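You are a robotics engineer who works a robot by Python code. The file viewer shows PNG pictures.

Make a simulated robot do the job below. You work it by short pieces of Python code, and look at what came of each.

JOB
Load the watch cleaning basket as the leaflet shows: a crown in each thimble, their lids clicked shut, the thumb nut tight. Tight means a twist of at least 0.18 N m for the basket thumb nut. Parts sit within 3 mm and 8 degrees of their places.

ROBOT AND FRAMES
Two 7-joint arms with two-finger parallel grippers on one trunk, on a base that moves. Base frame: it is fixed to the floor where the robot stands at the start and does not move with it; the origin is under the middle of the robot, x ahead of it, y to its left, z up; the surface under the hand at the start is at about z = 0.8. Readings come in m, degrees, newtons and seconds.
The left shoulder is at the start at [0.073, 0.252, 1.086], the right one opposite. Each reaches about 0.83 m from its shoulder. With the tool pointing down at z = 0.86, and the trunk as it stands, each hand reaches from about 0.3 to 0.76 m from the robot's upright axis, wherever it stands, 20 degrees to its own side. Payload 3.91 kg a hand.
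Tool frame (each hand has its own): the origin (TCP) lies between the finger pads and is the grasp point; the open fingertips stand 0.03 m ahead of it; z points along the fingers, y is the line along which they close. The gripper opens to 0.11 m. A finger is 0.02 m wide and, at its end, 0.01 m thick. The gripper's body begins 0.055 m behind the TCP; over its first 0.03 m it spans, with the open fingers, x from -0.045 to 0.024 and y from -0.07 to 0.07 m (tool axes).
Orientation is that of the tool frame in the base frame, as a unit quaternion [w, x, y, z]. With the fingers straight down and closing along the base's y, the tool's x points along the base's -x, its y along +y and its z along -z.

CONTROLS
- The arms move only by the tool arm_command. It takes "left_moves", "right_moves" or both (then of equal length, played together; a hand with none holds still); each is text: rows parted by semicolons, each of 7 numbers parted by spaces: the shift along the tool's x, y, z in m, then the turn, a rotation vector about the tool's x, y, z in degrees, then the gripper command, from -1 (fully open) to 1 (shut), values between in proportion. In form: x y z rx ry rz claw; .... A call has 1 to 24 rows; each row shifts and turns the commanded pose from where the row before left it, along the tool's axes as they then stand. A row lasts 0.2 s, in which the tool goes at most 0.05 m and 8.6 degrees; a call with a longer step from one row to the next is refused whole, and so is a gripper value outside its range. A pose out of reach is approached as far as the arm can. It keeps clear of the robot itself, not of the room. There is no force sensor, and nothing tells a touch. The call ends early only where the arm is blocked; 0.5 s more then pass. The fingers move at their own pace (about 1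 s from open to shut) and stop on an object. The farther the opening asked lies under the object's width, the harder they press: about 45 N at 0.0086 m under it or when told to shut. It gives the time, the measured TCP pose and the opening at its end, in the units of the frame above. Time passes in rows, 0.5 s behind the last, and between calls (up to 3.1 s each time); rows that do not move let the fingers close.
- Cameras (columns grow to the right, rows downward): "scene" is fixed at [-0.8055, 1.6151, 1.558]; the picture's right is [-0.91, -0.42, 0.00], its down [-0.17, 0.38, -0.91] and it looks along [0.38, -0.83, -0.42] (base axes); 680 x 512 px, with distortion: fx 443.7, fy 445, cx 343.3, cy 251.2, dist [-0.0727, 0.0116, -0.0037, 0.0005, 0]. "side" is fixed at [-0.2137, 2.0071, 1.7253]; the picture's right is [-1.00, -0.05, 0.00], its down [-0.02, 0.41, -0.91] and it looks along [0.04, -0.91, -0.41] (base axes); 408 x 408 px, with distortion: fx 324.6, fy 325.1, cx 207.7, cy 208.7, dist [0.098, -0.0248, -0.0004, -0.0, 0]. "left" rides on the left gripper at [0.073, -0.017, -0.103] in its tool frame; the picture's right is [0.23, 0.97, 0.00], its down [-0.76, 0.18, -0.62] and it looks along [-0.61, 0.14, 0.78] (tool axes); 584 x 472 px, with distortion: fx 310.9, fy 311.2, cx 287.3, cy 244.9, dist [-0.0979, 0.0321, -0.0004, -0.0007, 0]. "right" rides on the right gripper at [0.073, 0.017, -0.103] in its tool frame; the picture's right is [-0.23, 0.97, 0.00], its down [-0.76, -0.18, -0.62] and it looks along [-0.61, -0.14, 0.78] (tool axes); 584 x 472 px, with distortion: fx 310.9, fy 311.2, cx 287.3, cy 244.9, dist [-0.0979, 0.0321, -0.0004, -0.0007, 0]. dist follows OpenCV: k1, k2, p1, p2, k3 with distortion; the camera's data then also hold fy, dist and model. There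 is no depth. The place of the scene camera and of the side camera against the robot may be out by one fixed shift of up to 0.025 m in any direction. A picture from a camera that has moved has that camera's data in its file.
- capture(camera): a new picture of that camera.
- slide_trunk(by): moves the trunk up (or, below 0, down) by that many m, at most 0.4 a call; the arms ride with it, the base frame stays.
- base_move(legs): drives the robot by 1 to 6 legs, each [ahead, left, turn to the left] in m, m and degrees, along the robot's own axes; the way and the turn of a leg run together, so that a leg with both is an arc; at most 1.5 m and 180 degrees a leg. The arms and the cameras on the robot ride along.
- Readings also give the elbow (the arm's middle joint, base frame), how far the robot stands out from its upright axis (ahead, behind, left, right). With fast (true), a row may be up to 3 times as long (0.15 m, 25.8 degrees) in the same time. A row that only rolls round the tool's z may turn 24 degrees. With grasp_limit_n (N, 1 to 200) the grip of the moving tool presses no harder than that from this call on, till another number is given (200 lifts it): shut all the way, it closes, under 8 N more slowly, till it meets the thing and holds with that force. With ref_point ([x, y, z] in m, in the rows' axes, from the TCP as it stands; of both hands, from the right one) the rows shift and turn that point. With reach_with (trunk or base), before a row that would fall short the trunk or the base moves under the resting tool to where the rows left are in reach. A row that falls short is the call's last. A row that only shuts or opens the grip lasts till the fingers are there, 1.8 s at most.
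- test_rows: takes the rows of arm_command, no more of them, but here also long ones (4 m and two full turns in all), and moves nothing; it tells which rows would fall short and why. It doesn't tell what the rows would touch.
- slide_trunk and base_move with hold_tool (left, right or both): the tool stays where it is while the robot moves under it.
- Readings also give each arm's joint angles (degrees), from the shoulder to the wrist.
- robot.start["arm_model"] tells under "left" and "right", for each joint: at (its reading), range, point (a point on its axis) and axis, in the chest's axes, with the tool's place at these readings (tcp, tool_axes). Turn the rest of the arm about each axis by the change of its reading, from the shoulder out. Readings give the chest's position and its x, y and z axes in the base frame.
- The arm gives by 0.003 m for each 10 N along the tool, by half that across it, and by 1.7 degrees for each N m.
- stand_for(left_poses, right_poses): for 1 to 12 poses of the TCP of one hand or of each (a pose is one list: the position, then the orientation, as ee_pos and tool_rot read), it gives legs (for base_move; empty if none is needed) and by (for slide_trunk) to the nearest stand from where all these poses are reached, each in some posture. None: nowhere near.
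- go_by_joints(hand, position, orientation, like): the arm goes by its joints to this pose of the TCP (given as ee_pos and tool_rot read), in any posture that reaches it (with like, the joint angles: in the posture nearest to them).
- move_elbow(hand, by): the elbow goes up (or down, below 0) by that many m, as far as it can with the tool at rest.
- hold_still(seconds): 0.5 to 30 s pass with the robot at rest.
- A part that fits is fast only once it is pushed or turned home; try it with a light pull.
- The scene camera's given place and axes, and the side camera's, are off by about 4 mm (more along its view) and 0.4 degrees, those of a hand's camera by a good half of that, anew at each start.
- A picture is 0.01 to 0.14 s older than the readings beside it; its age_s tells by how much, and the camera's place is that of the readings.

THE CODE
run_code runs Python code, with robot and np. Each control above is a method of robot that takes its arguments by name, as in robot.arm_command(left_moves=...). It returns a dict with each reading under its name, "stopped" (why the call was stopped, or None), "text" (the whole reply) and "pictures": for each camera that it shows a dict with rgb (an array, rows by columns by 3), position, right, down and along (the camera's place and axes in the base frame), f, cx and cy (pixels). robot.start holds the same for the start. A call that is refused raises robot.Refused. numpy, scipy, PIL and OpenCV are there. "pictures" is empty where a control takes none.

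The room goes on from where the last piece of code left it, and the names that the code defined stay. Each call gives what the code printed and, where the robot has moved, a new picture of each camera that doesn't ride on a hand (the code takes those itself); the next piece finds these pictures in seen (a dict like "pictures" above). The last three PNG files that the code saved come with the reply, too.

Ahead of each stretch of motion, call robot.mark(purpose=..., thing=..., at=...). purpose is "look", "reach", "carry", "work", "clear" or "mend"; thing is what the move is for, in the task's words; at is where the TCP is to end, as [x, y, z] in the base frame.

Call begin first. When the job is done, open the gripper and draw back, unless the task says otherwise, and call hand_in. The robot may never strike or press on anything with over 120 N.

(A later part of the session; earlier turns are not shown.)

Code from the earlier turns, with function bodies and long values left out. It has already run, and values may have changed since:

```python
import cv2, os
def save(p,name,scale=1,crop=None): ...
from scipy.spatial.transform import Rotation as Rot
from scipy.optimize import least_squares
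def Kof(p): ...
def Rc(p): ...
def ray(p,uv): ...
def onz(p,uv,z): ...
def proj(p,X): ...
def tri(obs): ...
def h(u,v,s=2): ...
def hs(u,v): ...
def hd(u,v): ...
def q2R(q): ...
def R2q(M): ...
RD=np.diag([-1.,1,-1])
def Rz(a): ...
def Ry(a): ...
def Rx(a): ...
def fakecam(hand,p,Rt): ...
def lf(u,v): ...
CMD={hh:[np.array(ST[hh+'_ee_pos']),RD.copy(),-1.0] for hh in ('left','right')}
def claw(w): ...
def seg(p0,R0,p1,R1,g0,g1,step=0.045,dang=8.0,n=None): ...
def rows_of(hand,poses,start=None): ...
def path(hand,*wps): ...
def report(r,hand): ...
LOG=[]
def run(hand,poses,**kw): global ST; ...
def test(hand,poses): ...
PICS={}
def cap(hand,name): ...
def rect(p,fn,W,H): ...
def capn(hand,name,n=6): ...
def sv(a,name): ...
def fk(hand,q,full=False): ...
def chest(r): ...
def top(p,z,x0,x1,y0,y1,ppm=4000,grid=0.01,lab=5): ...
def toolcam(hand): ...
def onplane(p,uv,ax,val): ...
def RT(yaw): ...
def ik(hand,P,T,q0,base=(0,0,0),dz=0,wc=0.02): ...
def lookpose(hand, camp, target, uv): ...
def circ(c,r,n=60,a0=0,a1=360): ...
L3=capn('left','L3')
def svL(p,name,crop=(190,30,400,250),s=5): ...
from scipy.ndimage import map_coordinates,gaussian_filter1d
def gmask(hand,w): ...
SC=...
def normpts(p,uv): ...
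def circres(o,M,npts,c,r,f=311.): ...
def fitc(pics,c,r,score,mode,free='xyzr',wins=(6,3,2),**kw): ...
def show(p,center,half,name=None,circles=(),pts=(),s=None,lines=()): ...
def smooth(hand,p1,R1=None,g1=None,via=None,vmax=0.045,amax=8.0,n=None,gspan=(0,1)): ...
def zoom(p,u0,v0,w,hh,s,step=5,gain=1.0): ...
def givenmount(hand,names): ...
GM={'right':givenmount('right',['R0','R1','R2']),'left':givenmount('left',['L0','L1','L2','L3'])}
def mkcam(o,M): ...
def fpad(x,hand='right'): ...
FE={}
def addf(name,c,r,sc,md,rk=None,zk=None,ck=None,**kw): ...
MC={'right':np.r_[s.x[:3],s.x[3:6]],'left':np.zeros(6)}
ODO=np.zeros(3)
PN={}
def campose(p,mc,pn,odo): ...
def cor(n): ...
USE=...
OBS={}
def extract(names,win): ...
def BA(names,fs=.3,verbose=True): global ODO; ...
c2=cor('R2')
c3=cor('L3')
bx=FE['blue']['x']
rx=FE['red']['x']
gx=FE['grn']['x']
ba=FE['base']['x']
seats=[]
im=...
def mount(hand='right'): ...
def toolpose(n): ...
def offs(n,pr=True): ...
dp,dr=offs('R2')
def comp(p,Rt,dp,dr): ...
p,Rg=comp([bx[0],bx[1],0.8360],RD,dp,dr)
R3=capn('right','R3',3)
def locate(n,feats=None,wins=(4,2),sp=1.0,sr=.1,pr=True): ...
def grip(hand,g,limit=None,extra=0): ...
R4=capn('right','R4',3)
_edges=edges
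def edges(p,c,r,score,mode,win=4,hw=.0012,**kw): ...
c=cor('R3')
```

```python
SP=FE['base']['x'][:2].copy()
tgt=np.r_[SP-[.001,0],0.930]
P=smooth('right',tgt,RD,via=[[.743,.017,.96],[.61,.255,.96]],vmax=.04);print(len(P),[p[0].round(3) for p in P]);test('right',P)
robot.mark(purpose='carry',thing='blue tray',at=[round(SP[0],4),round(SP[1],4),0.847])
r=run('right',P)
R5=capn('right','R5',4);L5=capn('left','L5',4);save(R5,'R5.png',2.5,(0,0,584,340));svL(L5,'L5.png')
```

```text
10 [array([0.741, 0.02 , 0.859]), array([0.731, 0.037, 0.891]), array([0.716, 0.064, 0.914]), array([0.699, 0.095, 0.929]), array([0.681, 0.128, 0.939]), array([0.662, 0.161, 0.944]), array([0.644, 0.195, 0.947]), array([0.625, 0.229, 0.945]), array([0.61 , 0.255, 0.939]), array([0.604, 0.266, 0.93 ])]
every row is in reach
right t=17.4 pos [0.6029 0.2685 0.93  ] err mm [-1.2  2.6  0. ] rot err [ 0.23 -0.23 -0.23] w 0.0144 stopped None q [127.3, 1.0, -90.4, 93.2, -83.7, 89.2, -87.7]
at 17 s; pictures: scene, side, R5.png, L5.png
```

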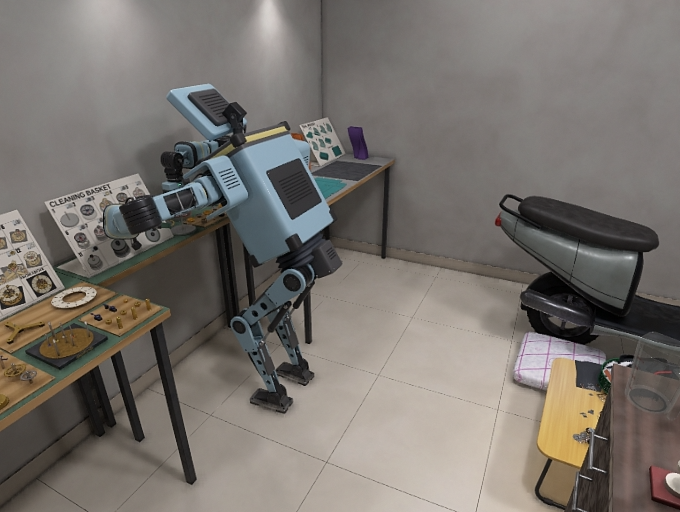

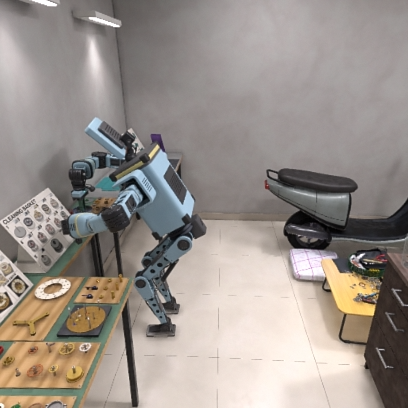

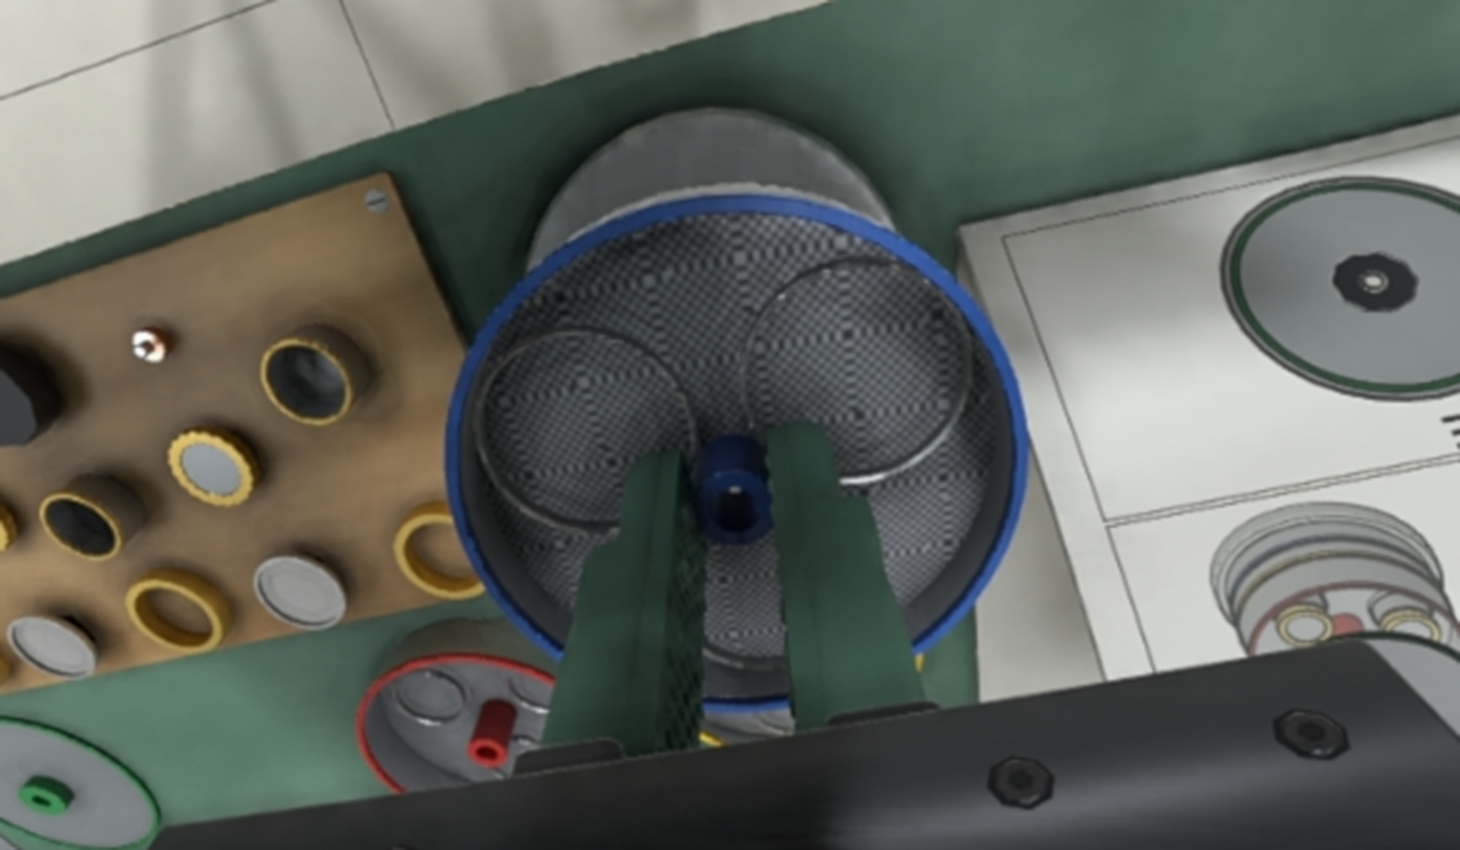

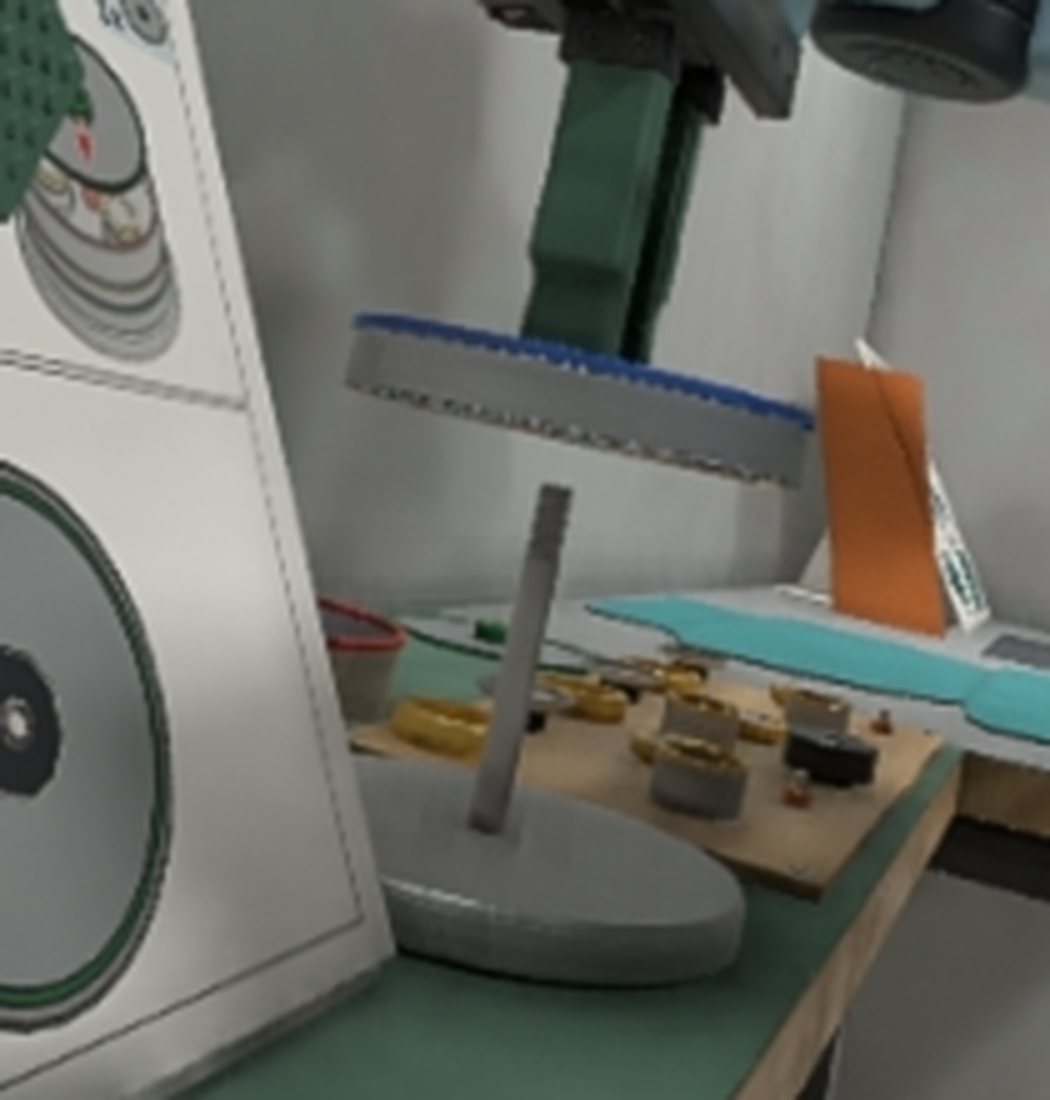

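```python
R6=capn('right','R6',4);L6=capn('left','L6',4)
print(R5['position'],R6['position'],L5['position'],L6['position'],L3['position'])
FE['base']['kw']={}
fe='red grn scr0 thim0 thim1 lid0 ring1 disc0 disc1'
for n in('R5','R6'): locate(n,fe,wins=(5,3,2))
c=cor('R6');tp,tR=toolpose('R6')
o=fitc([c],tp+[0,0,-.02],bx[3],'blue','band',free='xyz',wins=(4,2));print('tray',o[0],len(o[1][0]),o[2],'in tool',tR.T@(o[0][:3]-tp));trayc=o[0]
o=fitc([c],ba[:3],ba[3],'B','out',free='xy',wins=(4,2),a0=125,a1=235);print('base',o[0],len(o[1][0]),o[2],ba)
show(c,(290,120),110,'a.png',circles=[ba,np.r_[ba[:2],.80,ba[3]],trayc],pts=o[1])
def upright(p,c,half=(.075,.085),ppm=6000,gain=1.):
    c=np.array(c,float);d=c-p['position'];d[2]=0;d/=np.linalg.norm(d);e=np.array([d[1],-d[0],0]);ez=np.array([0,0,1.])
    W=int(2*half[0]*ppm);H=int(2*half[1]*ppm)
    im=np.clip(rect(p,lambda u,v:c+e*(u*2-1)*half[0]+ez*(v*2-1)*half[1],W,H)*gain,0,255).astype(np.uint8).copy()
    for k in range(int(np.ceil((c[2]-half[1])*200)),int((c[2]+half[1])*200)+1):
        y=int(round((c[2]+half[1]-k/200)/(2*half[1])*(H-1)));cv2.line(im,(0,y),(10,y),(255,255,0),1)
        if k%2==0: cv2.putText(im,'%.2f'%(k/200),(12,y+4),0,.45,(255,255,0),1)
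    for k in range(-int(half[0]*200),int(half[0]*200)+1):
        x=int(round((k/200+half[0])/(2*half[0])*(W-1)));cv2.line(im,(x,0),(x,10),(255,255,0),1)
        if k%2==0: cv2.putText(im,'%d'%(k*5),(x-10,24),0,.45,(255,255,0),1)
    return im,e
im,e=upright(cor('L6'),[SP[0],SP[1],.865]);sv(im,'b.png');print(e)
```

```text
[0.5316 0.2866 1.032 ] [0.5316 0.2866 1.032 ] [0.4959 0.5981 0.8943] [0.4959 0.5981 0.8943] [0.4956 0.5983 0.8941]
R5 pn [ 1.45 -1.64  0.68  0.06  0.2  -0.06] sd [0.25 0.17 0.22 0.03 0.05 0.03] {'red': (24, 0.07), 'grn': (20, 0.08), 'scr0': (24, 0.53), 'thim0': (36, 0.17), 'thim1': (36, 0.27), 'lid0': (36, 0.25), 'ring1': (36, 0.51), 'disc0': (31, 0.78), 'disc1': (30, 0.55)}
R5 tool [0.6047 0.269  0.9309] minus cmd [0.66 3.08 0.89] rot [ 0.32  0.11 -0.19] minus ee [1.83 0.52 0.89]
R6 pn [ 1.48 -1.63  0.69  0.05  0.2  -0.07] sd [0.25 0.17 0.22 0.03 0.05 0.03] {'red': (24, 0.06), 'grn': (20, 0.09), 'scr0': (24, 0.44), 'thim0': (36, 0.18), 'thim1': (36, 0.28), 'lid0': (36, 0.24), 'ring1': (36, 0.5), 'disc0': (31, 0.69), 'disc1': (30, 0.52)}
R6 tool [0.6048 0.269  0.9309] minus cmd [0.68 3.08 0.89] rot [ 0.32  0.11 -0.19] minus ee [1.85 0.53 0.89]
tray [0.6043 0.2693 0.9107 0.0508] 53 0.29679924183984785 in tool [0.0004 0.0002 0.0202]
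base [0.6037 0.2664 0.8116 0.055 ] 56 0.2577289869760203 [0.6051 0.2659 0.8116 0.055 ]
[-0.9499 -0.3125  0.    ]
at 17 s; pictures: a.png, b.png
```

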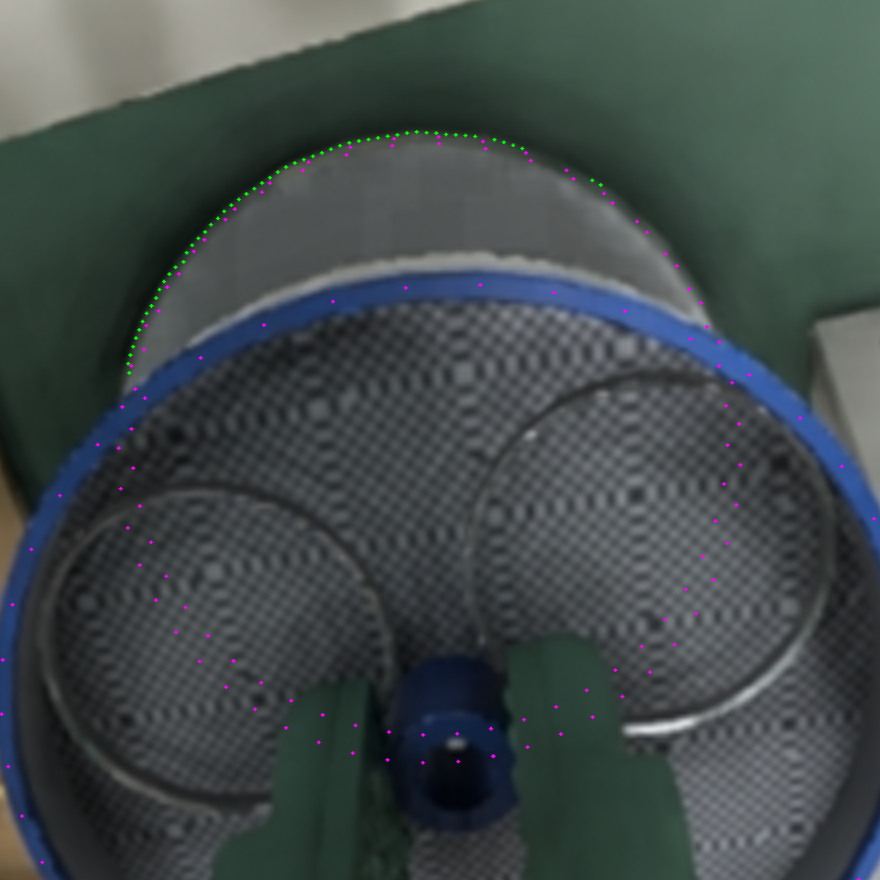

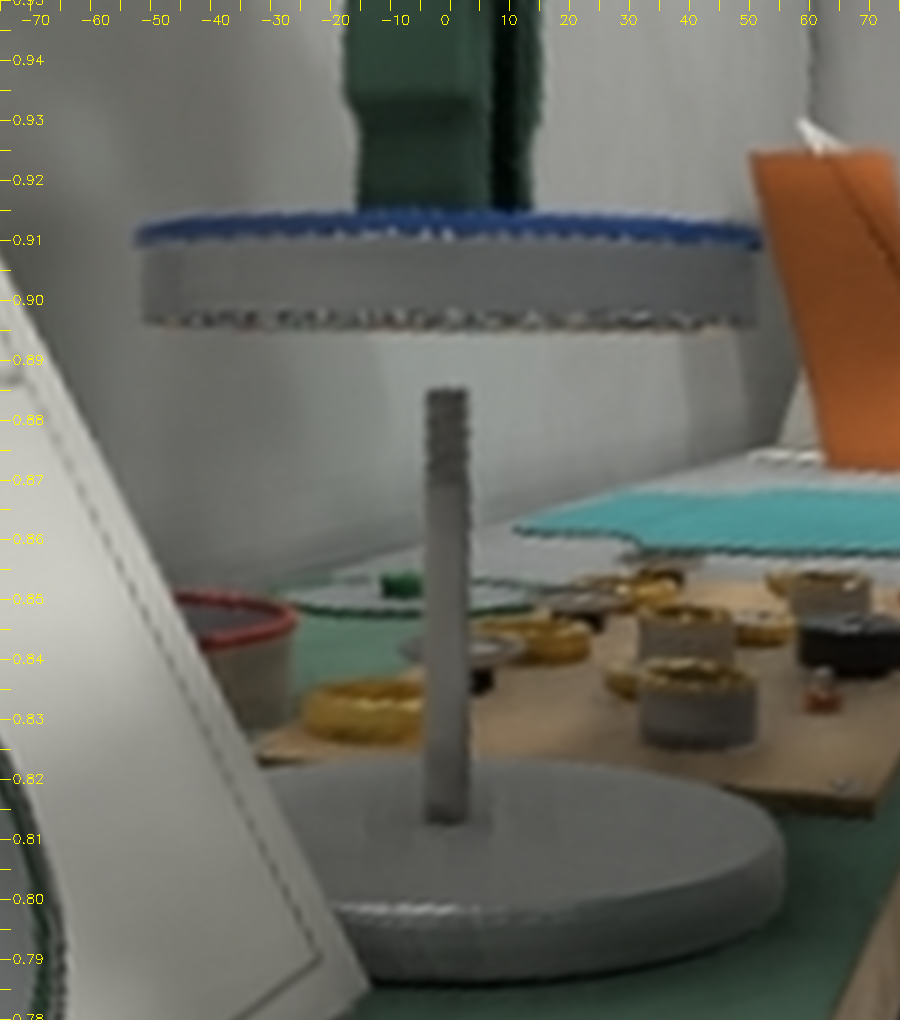

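```python
def hprof(p,c,z0,z1,half=.065,score='gray',ppm=10000):
    c=np.array([c[0],c[1],0.]);d=c-p['position'];d[2]=0;d/=np.linalg.norm(d);e=np.array([d[1],-d[0],0])
    W=int(2*half*ppm)+1;im=rect(p,lambda u,v:c+e*(u*2-1)*half+np.array([0,0,1.])*(z0+(z1-z0)*v),W,20)
    return np.linspace(-half,half,W)*1000,im.mean(0),e
def hedge(sx,pr,x0,win=2.):
    g=np.linalg.norm(gaussian_filter1d(pr,4,axis=0,order=1),axis=1);ii=np.where(np.abs(sx-x0)<win)[0];k=ii[np.argmax(g[ii])];return sx[k],round(g[k],2)
def hcenter(p,c,z0,z1,r,x0=0,win=2.):
    sx,pr,e=hprof(p,c,z0,z1);a,b=hedge(sx,pr,x0-r,win),hedge(sx,pr,x0+r,win);return round((a[0]+b[0])/2,2),round((b[0]-a[0])/2,2),a[1],b[1]
cl=cor('L6')
for z in((.872,.883),(.855,.862),(.816,.821)): print('spindle',z,hcenter(cl,SP,*z,3.7,-.5))
for z in((.898,.907),(.9095,.9115)): print('tray',z,hcenter(cl,SP,*z,51.7))
for z0,r0 in((.801,.056),(.806,.056)):
    o=fitc([c],[ba[0],ba[1],z0],r0,'B','out',free='xyr',wins=(3,2),a0=112,a1=248);print('base',o[0],len(o[1][0]),o[2])
    o=fitc([c],[ba[0],ba[1],z0],r0,'R','out',free='xyr',wins=(3,2),a0=112,a1=248);print('base',o[0],len(o[1][0]),o[2])
show(c,(290,120),110,'a.png',circles=[o[0]],pts=o[1])
```

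```text
spindle (0.872, 0.883) (np.float64(-0.45), np.float64(3.55), np.float32(7.5), np.float32(7.82))
spindle (0.855, 0.862) (np.float64(-0.35), np.float64(3.75), np.float32(2.38), np.float32(7.3))
spindle (0.816, 0.821) (np.float64(-0.55), np.float64(3.85), np.float32(2.01), np.float32(3.41))
tray (0.898, 0.907) (np.float64(-0.2), np.float64(51.2), np.float32(2.0), np.float32(1.19))
tray (0.9095, 0.9115) (np.float64(-0.2), np.float64(52.2), np.float32(3.44), np.float32(2.75))
base [0.6054 0.265  0.801  0.0559] 62 0.6209314214281423
base [0.6069 0.2654 0.801  0.0574] 58 0.3165304198469037
base [0.6039 0.2654 0.806  0.0547] 66 0.682860700577717
base [0.6051 0.2658 0.806  0.056 ] 63 0.37262543941545095
at 17 s; pictures: a.png
```

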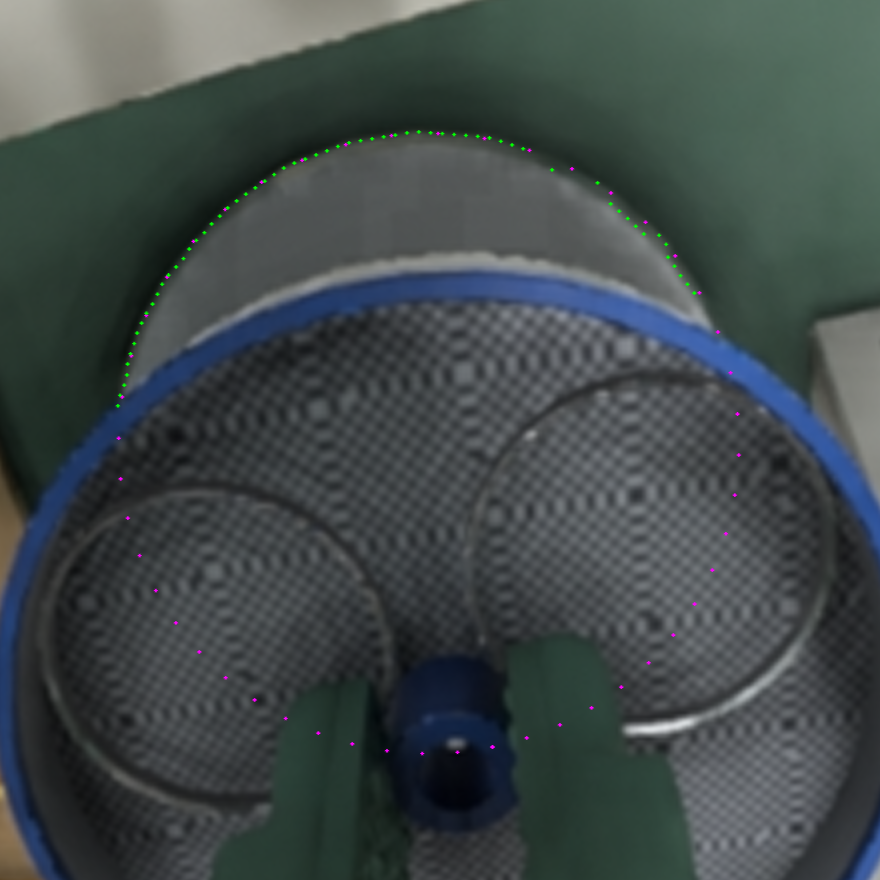

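```python
def nudge(d,dr=(0,0,0),n=2,g=None,hand='right',**kw):
    p,Rm,g0=CMD[hand];return run(hand,seg(p,Rm,p+np.array(d)/1000,Rot.from_rotvec(dr,degrees=True).as_matrix()@Rm,g0,g0 if g is None else g,n=n),**kw)
r=nudge([1.15,-3.3,-8],(-.3,-.15,0))
def traycheck(nr,nl,key,dz,fe,hgt):
    capn('right',nr,4);capn('left',nl,4)
    locate(nr,fe,wins=(5,3,2));c=cor(nr);tp,tR=toolpose(nr)
    o=fitc([c],tp+[0,0,dz],FE[key]['x'][3],FE[key]['sc'],FE[key]['md'],free='xyz',wins=(4,2));t=o[0]
    print('tray',t,len(o[1][0]),round(o[2],2),'in tool',tR.T@(t[:3]-tp),'minus spindle',((t[:2]-SP)*1000).round(2))
    cl=cor(nl);a=hcenter(cl,SP,.872,.883,3.7,-.5);b=hcenter(cl,SP,t[2]-hgt+.003,t[2]-.003,51.2);b2=hcenter(cl,SP,t[2]-.001,t[2]+.001,52.2)
    print('side view: spindle',a,'wall',b,'rim',b2)
    im,e=upright(cl,[SP[0],SP[1],.865]);sv(im,'b.png');return t
fe='red grn scr0 thim0 thim1 lid0'
t=traycheck('R7','L7','blue',-.0202,fe,.015)
```

```text
right t=18.3 pos [0.6055 0.2646 0.9221] err mm [0.3 2.  0.1] rot err [-0.04 -0.19 -0.34] w 0.0144 stopped None q [126.7, 1.6, -91.2, 93.9, -84.6, 88.8, -87.7]
R7 pn [ 1.33 -0.87 -0.52  0.03  0.19  0.03] sd [0.25 0.17 0.22 0.03 0.06 0.03] {'red': (22, 0.06), 'grn': (19, 0.07), 'scr0': (24, 0.54), 'thim0': (36, 0.15), 'thim1': (36, 0.22), 'lid0': (36, 0.25)}
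R7 tool [0.6064 0.2639 0.923 ] minus cmd [1.15 1.25 0.99] rot [ 0.15  0.05 -0.22] minus ee [ 0.88 -0.7   0.89]
tray [0.606  0.2639 0.9029 0.0508] 53 0.21 in tool [0.0004 0.0001 0.0201] minus spindle [ 0.9  -2.01]
side view: spindle (np.float64(-0.4), np.float64(3.5), np.float32(7.43), np.float32(8.22)) wall (np.float64(0.15), np.float64(50.55), np.float32(2.01), np.float32(1.46)) rim (np.float64(0.05), np.float64(51.55), np.float32(3.42), np.float32(2.31))
at 18 s; pictures: scene, side, b.png
```

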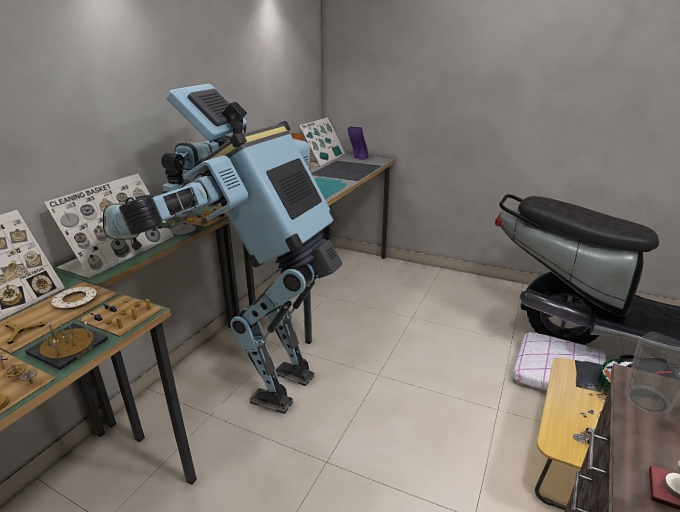

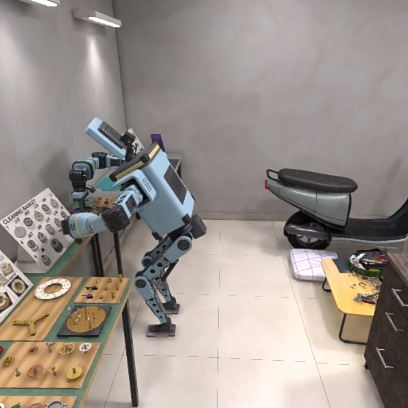

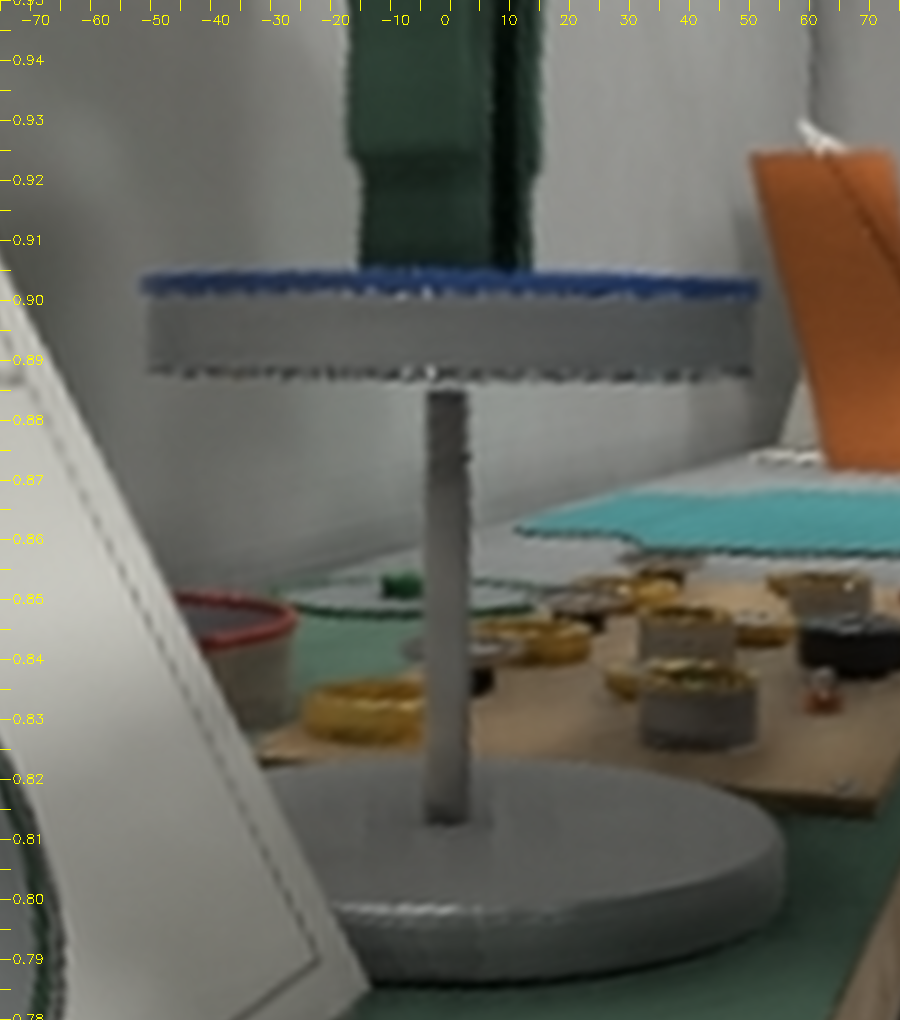

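```python
for hh,cm,r in LOG:
    if hh!='right': continue
    cp,cR=chest(r);P,T=fk('right',r['right_joint angles'])
    print(r['time_s'],'cmd',cm[0],'ee-cmd',((np.array(r['right_ee_pos'])-cm[0])*1000).round(1),'fk-cmd',((cp+cR@P-cm[0])*1000).round(1),'chest',cp,Rot.from_matrix(cR).as_euler('xyz',degrees=True).round(2),r['robot x, y, heading'],r['right_elbow'])
for n in('R2','R3','R4','R6','R7'):
    p=PICS[n];Rt=Rc(p)@GM['right'][1].T;print(n,'given cam tool - cmd',((p['position']-Rt@GM['right'][0]-p['cmd'][0])*1000).round(1))
print(LOG[-1][2]['text'])
for n in('L3','L4','L6','L7'): print(n,PICS[n]['position'],PICS[n]['along'],hcenter(cor('L3')|{'rgb':PICS[n]['rgb']},SP,.816,.821,3.7,-.5))
```

```text
12.5 cmd [0.735 0.018 0.89 ] ee-cmd [ 1.2 -1.   0.5] fk-cmd [ 0.1 -1.9 -0. ] chest [0.2368 0.1874 1.0935] [ 0.   30.93  0.  ] [0.1777, 0.1936, 0.0] [0.5437, -0.229, 1.0931]
13.9 cmd [0.7423 0.0166 0.8359] ee-cmd [0.8 1.4 0.2] fk-cmd [ 2.5  0.3 -0.3] chest [0.2372 0.1877 1.0976] [ 0.   30.62  0.  ] [0.1777, 0.1936, 0.0] [0.5499, -0.2163, 1.0654]
15.0 cmd [0.7423 0.0166 0.8359] ee-cmd [0.8 1.3 0.1] fk-cmd [ 2.6 -0.6 -0.3] chest [0.2372 0.1876 1.0976] [ 0.   30.62  0.  ] [0.1777, 0.1936, 0.0] [0.5499, -0.2163, 1.0654]
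17.4 cmd [0.6041 0.2659 0.93  ] ee-cmd [-1.2  2.6  0. ] fk-cmd [0.6 2.5 0.4] chest [0.2377 0.1877 1.0939] [-0.01 30.9  -0.01] [0.1777, 0.1936, 0.0] [0.5868, -0.0419, 1.1194]
18.3 cmd [0.6052 0.2626 0.922 ] ee-cmd [0.3 2.  0.1] fk-cmd [0.7 1.  0. ] chest [0.2376 0.1876 1.0939] [ 0.  30.9  0. ] [0.1777, 0.1936, 0.0] [0.5861, -0.0423, 1.1179]
R2 given cam tool - cmd [ 1.5 -1.1  0.1]
R3 given cam tool - cmd [0.2 0.2 1.2]
R4 given cam tool - cmd [0.1 0.1 1.1]
R6 given cam tool - cmd [-0.4  4.7  0.5]
R7 given cam tool - cmd [0.1 2.  1.7]
time_s: 18.3
left_ee_pos: [0.539, 0.4833, 0.9225]
left_tool_rot: [0.434, 0.517, 0.651, -0.346]
left_width: 0.1101
left_joint angles: [90.2, 99.3, -80.4, 127.5, 158.1, -43.6, -94.7]
left_elbow: [0.2378, 0.7732, 1.0989]
right_ee_pos: [0.6055, 0.2646, 0.9221]
right_tool_rot: [0.003, 0.003, 1.0, -0.003]
right_width: 0.0144
right_joint angles: [126.7, 1.6, -91.2, 93.9, -84.6, 88.8, -87.7]
right_elbow: [0.5861, -0.0423, 1.1179]
right joints allow a turn about the tool's z of: [260.0, -80.0]
trunk travel left (down, up): [-0.351, 0.164]
robot x, y, heading: [0.1777, 0.1936, 0.0]
stands out: [0.484, 0.307, 0.651, 0.311]
chest position: [0.2376, 0.1876, 1.0939]
chest axes: [[0.8581, 0.0, -0.5135], [0.0, 1.0, 0.0], [0.5135, 0.0, 0.8581]]
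L3 [0.4956 0.5983 0.8941] [ 0.3535 -0.8984  0.2607] (np.float64(-0.6), np.float64(3.9), np.float32(3.87), np.float32(5.65))
L4 [0.4957 0.5981 0.8944] [ 0.3534 -0.8985  0.2605] (np.float64(-0.45), np.float64(3.85), np.float32(3.37), np.float32(5.53))
L6 [0.4959 0.5981 0.8943] [ 0.3535 -0.8985  0.2605] (np.float64(-0.25), np.float64(3.85), np.float32(2.0), np.float32(3.48))
L7 [0.4958 0.598  0.8942] [ 0.3534 -0.8985  0.2606] (np.float64(-0.5), np.float64(3.9), np.float32(1.55), np.float32(3.11))
at 18 s; pictures: none, as the robot has not moved
```

```python
r=nudge([-0.15,2.0,-0.7],n=2)
t=traycheck('R8','L8','blue',-.0202,fe,.015)
```

```text
right t=18.9 pos [0.6059 0.2662 0.9221] err mm [0.8 1.6 0.8] rot err [-0.04 -0.19 -0.34] w 0.0144 stopped None q [126.7, 1.3, -91.2, 93.4, -84.6, 88.8, -87.8]
R8 pn [ 1.74 -0.54  0.14  0.04  0.17 -0.03] sd [0.25 0.17 0.22 0.03 0.06 0.03] {'red': (23, 0.07), 'grn': (19, 0.08), 'scr0': (24, 0.44), 'thim0': (36, 0.21), 'thim1': (36, 0.23), 'lid0': (36, 0.2)}
R8 tool [0.6063 0.2658 0.9224] minus cmd [1.28 1.14 1.07] rot [ 0.17  0.03 -0.13] minus ee [ 0.45 -0.41  0.27]
tray [0.606  0.2658 0.9023 0.0508] 53 0.22 in tool [0.0004 0.0001 0.0201] minus spindle [ 0.88 -0.11]
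side view: spindle (np.float64(-0.5), np.float64(3.5), np.float32(7.63), np.float32(8.13)) wall (np.float64(-0.9), np.float64(50.7), np.float32(1.98), np.float32(1.39)) rim (np.float64(-0.75), np.float64(51.85), np.float32(3.6), np.float32(2.14))
at 19 s; pictures: scene, side, b.png
```

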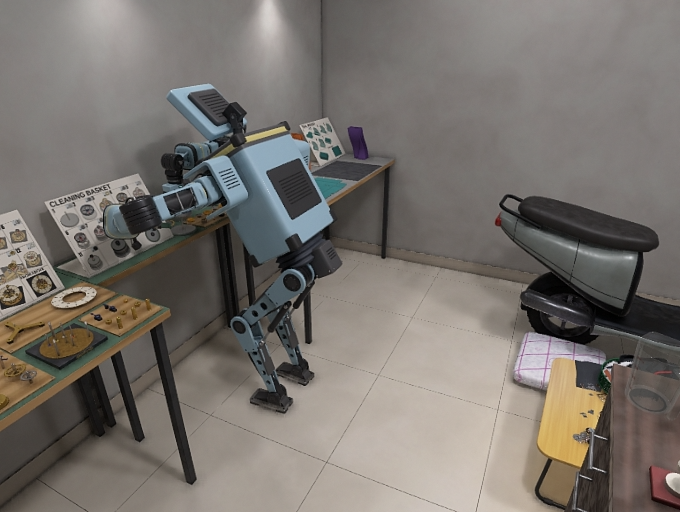

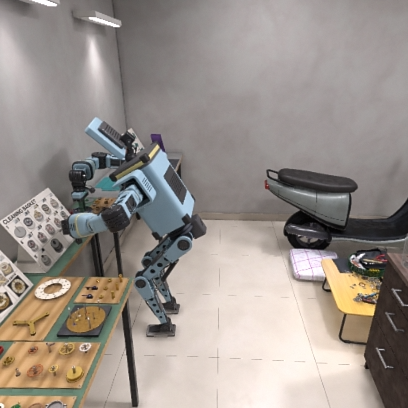

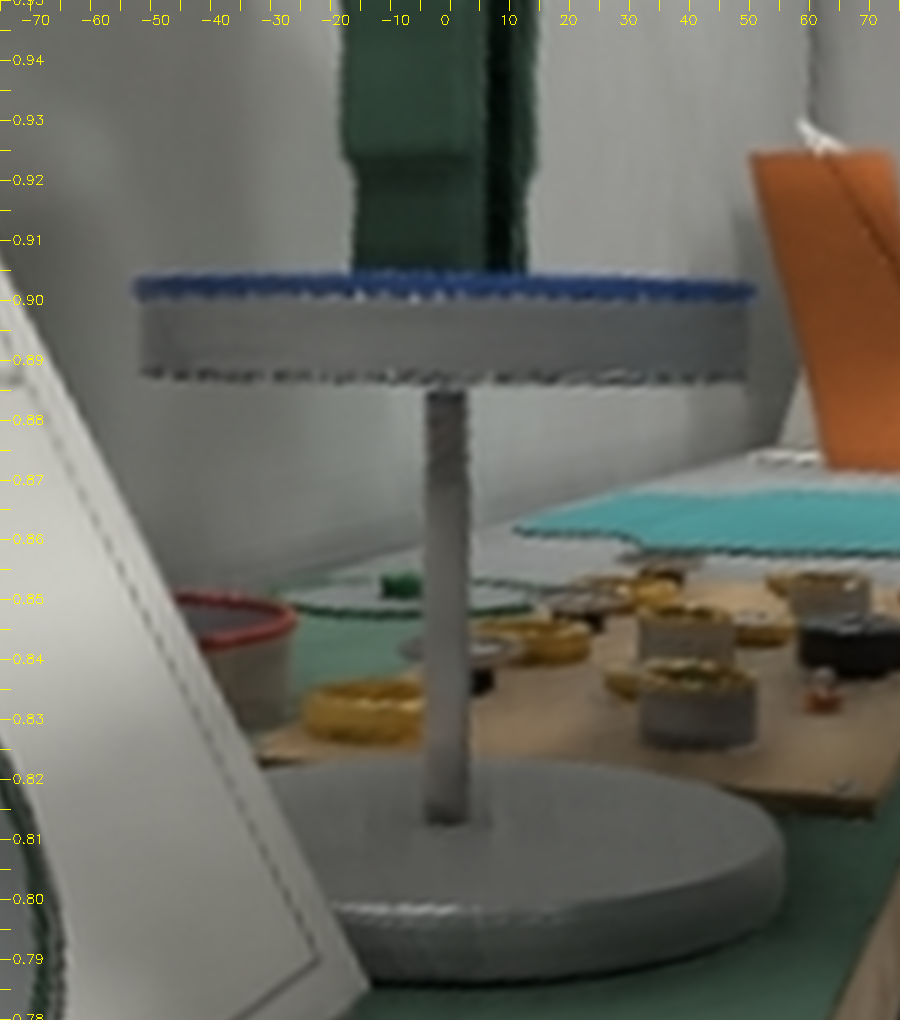

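```python
p,Rm,g=CMD['right']
r=run('right',path('right',dict(p=p+[-.0004,0,-.001],n=1),dict(p=p+[-.0004,0,-.008],n=2)))
t=traycheck('R9','L9','blue',-.0202,fe,.015);save(PICS['R9'],'R9.png',2.5,(0,0,584,340))
```

```text
right t=19.8 pos [0.6053 0.2652 0.9128] err mm [ 0.6  0.6 -0.5] rot err [ 0.07 -0.19 -0.34] w 0.0144 stopped None q [125.9, 1.4, -91.9, 93.8, -85.4, 88.1, -87.5]
R9 pn [ 0.9  -0.33  0.64  0.08  0.24  0.  ] sd [0.24 0.17 0.21 0.03 0.06 0.03] {'red': (20, 0.04), 'grn': (14, 0.07), 'scr0': (24, 0.47), 'thim0': (36, 0.22), 'thim1': (36, 0.22), 'lid0': (36, 0.26)}
R9 tool [0.6053 0.2655 0.9133] minus cmd [ 0.59  0.88 -0.03] rot [ 0.2   0.11 -0.15] minus ee [-0.04  0.32  0.47]
tray [0.6048 0.2656 0.8931 0.0508] 53 0.19 in tool [0.0004 0.0001 0.0201] minus spindle [-0.23 -0.35]
side view: spindle (np.float64(-0.9), np.float64(3.1), np.float32(2.83), np.float32(1.73)) wall (np.float64(0.35), np.float64(50.85), np.float32(2.13), np.float32(1.04)) rim (np.float64(-0.05), np.float64(51.15), np.float32(3.26), np.float32(1.66))
at 20 s; pictures: scene, side, b.png, R9.png
```

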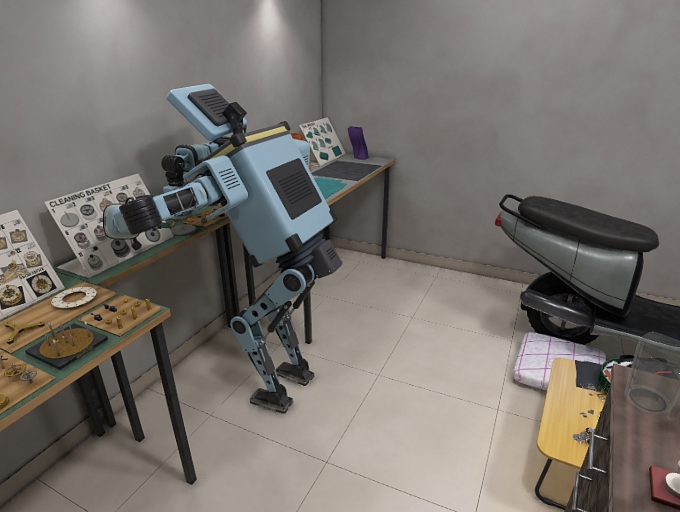

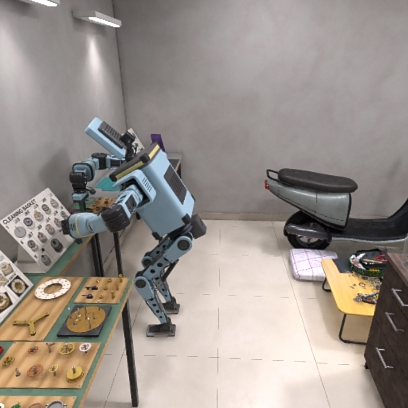

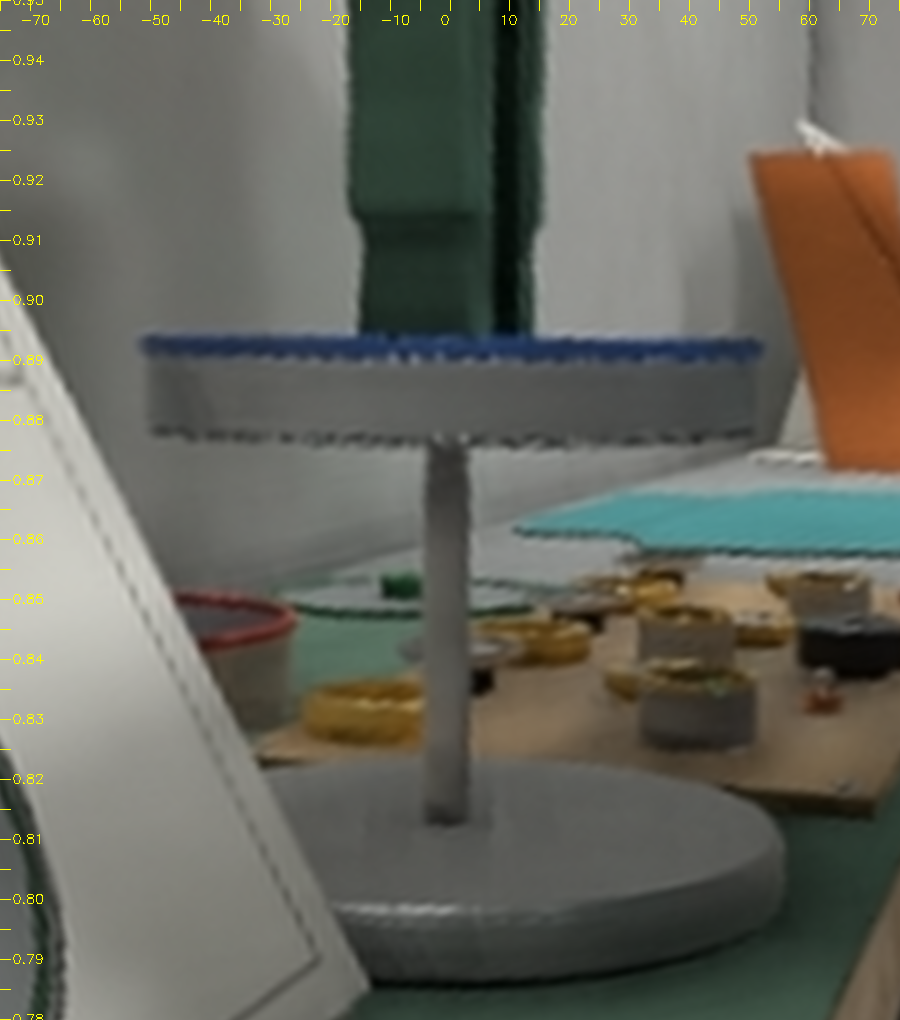

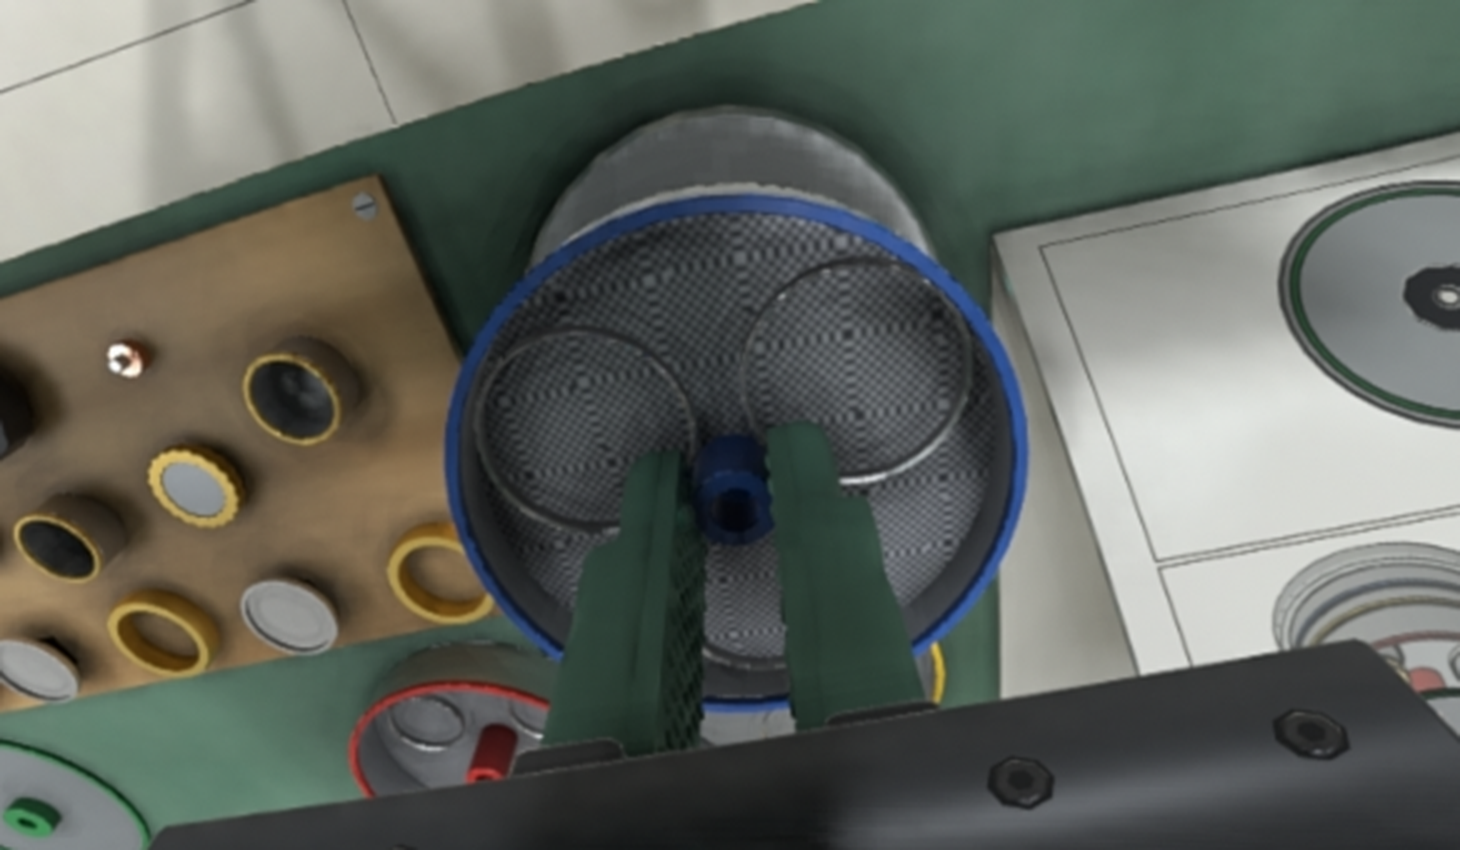

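```python
p,Rm,g=CMD['right']
r=run('right',smooth('right',p+[.0005,.0002,-.0662],via=[p+[.0005,.0002,-.005]],vmax=.012))
capn('right','R10',4);capn('left','L10',4)
locate('R10','red scr0 thim0 lid0 ring0 yel',wins=(5,3,2));c=cor('R10');tp,tR=toolpose('R10')
o=fitc([c],tp+[0,0,-.02],bx[3],'blue','band',free='xyz',wins=(4,2));t=o[0];print('tray',t,len(o[1][0]),round(o[2],2),'in tool',tR.T@(t[:3]-tp),'minus spindle',((t[:2]-SP)*1000).round(2))
sv(upright(cor('L10'),[SP[0],SP[1],.85],(.075,.06),8000)[0],'b.png');save(PICS['R10'],'R10.png',2.5,(0,0,584,340))
```

```text
right t=21.7 pos [0.6044 0.2644 0.8473] err mm [-0.8 -0.4  0.2] rot err [ 0.07 -0.08 -0.34] w 0.0144 stopped None q [120.1, 0.9, -97.0, 93.2, -91.4, 83.3, -87.4]
R10 pn [ 1.08 -0.91 -1.84  0.01 -0.09 -0.16] sd [0.22 0.17 0.29 0.06 0.07 0.05] {'scr0': (24, 0.74), 'thim0': (36, 0.27), 'lid0': (36, 0.33), 'ring0': (23, 0.16)}
R10 tool [0.6058 0.2653 0.8481] minus cmd [0.59 0.49 1.  ] rot [ 0.16 -0.22 -0.33] minus ee [1.36 0.93 0.8 ]
tray [0.6055 0.2654 0.8279 0.0508] 52 0.18 in tool [0.0004 0.0001 0.0202] minus spindle [ 0.42 -0.59]
at 22 s; pictures: scene, side, b.png, R10.png
```

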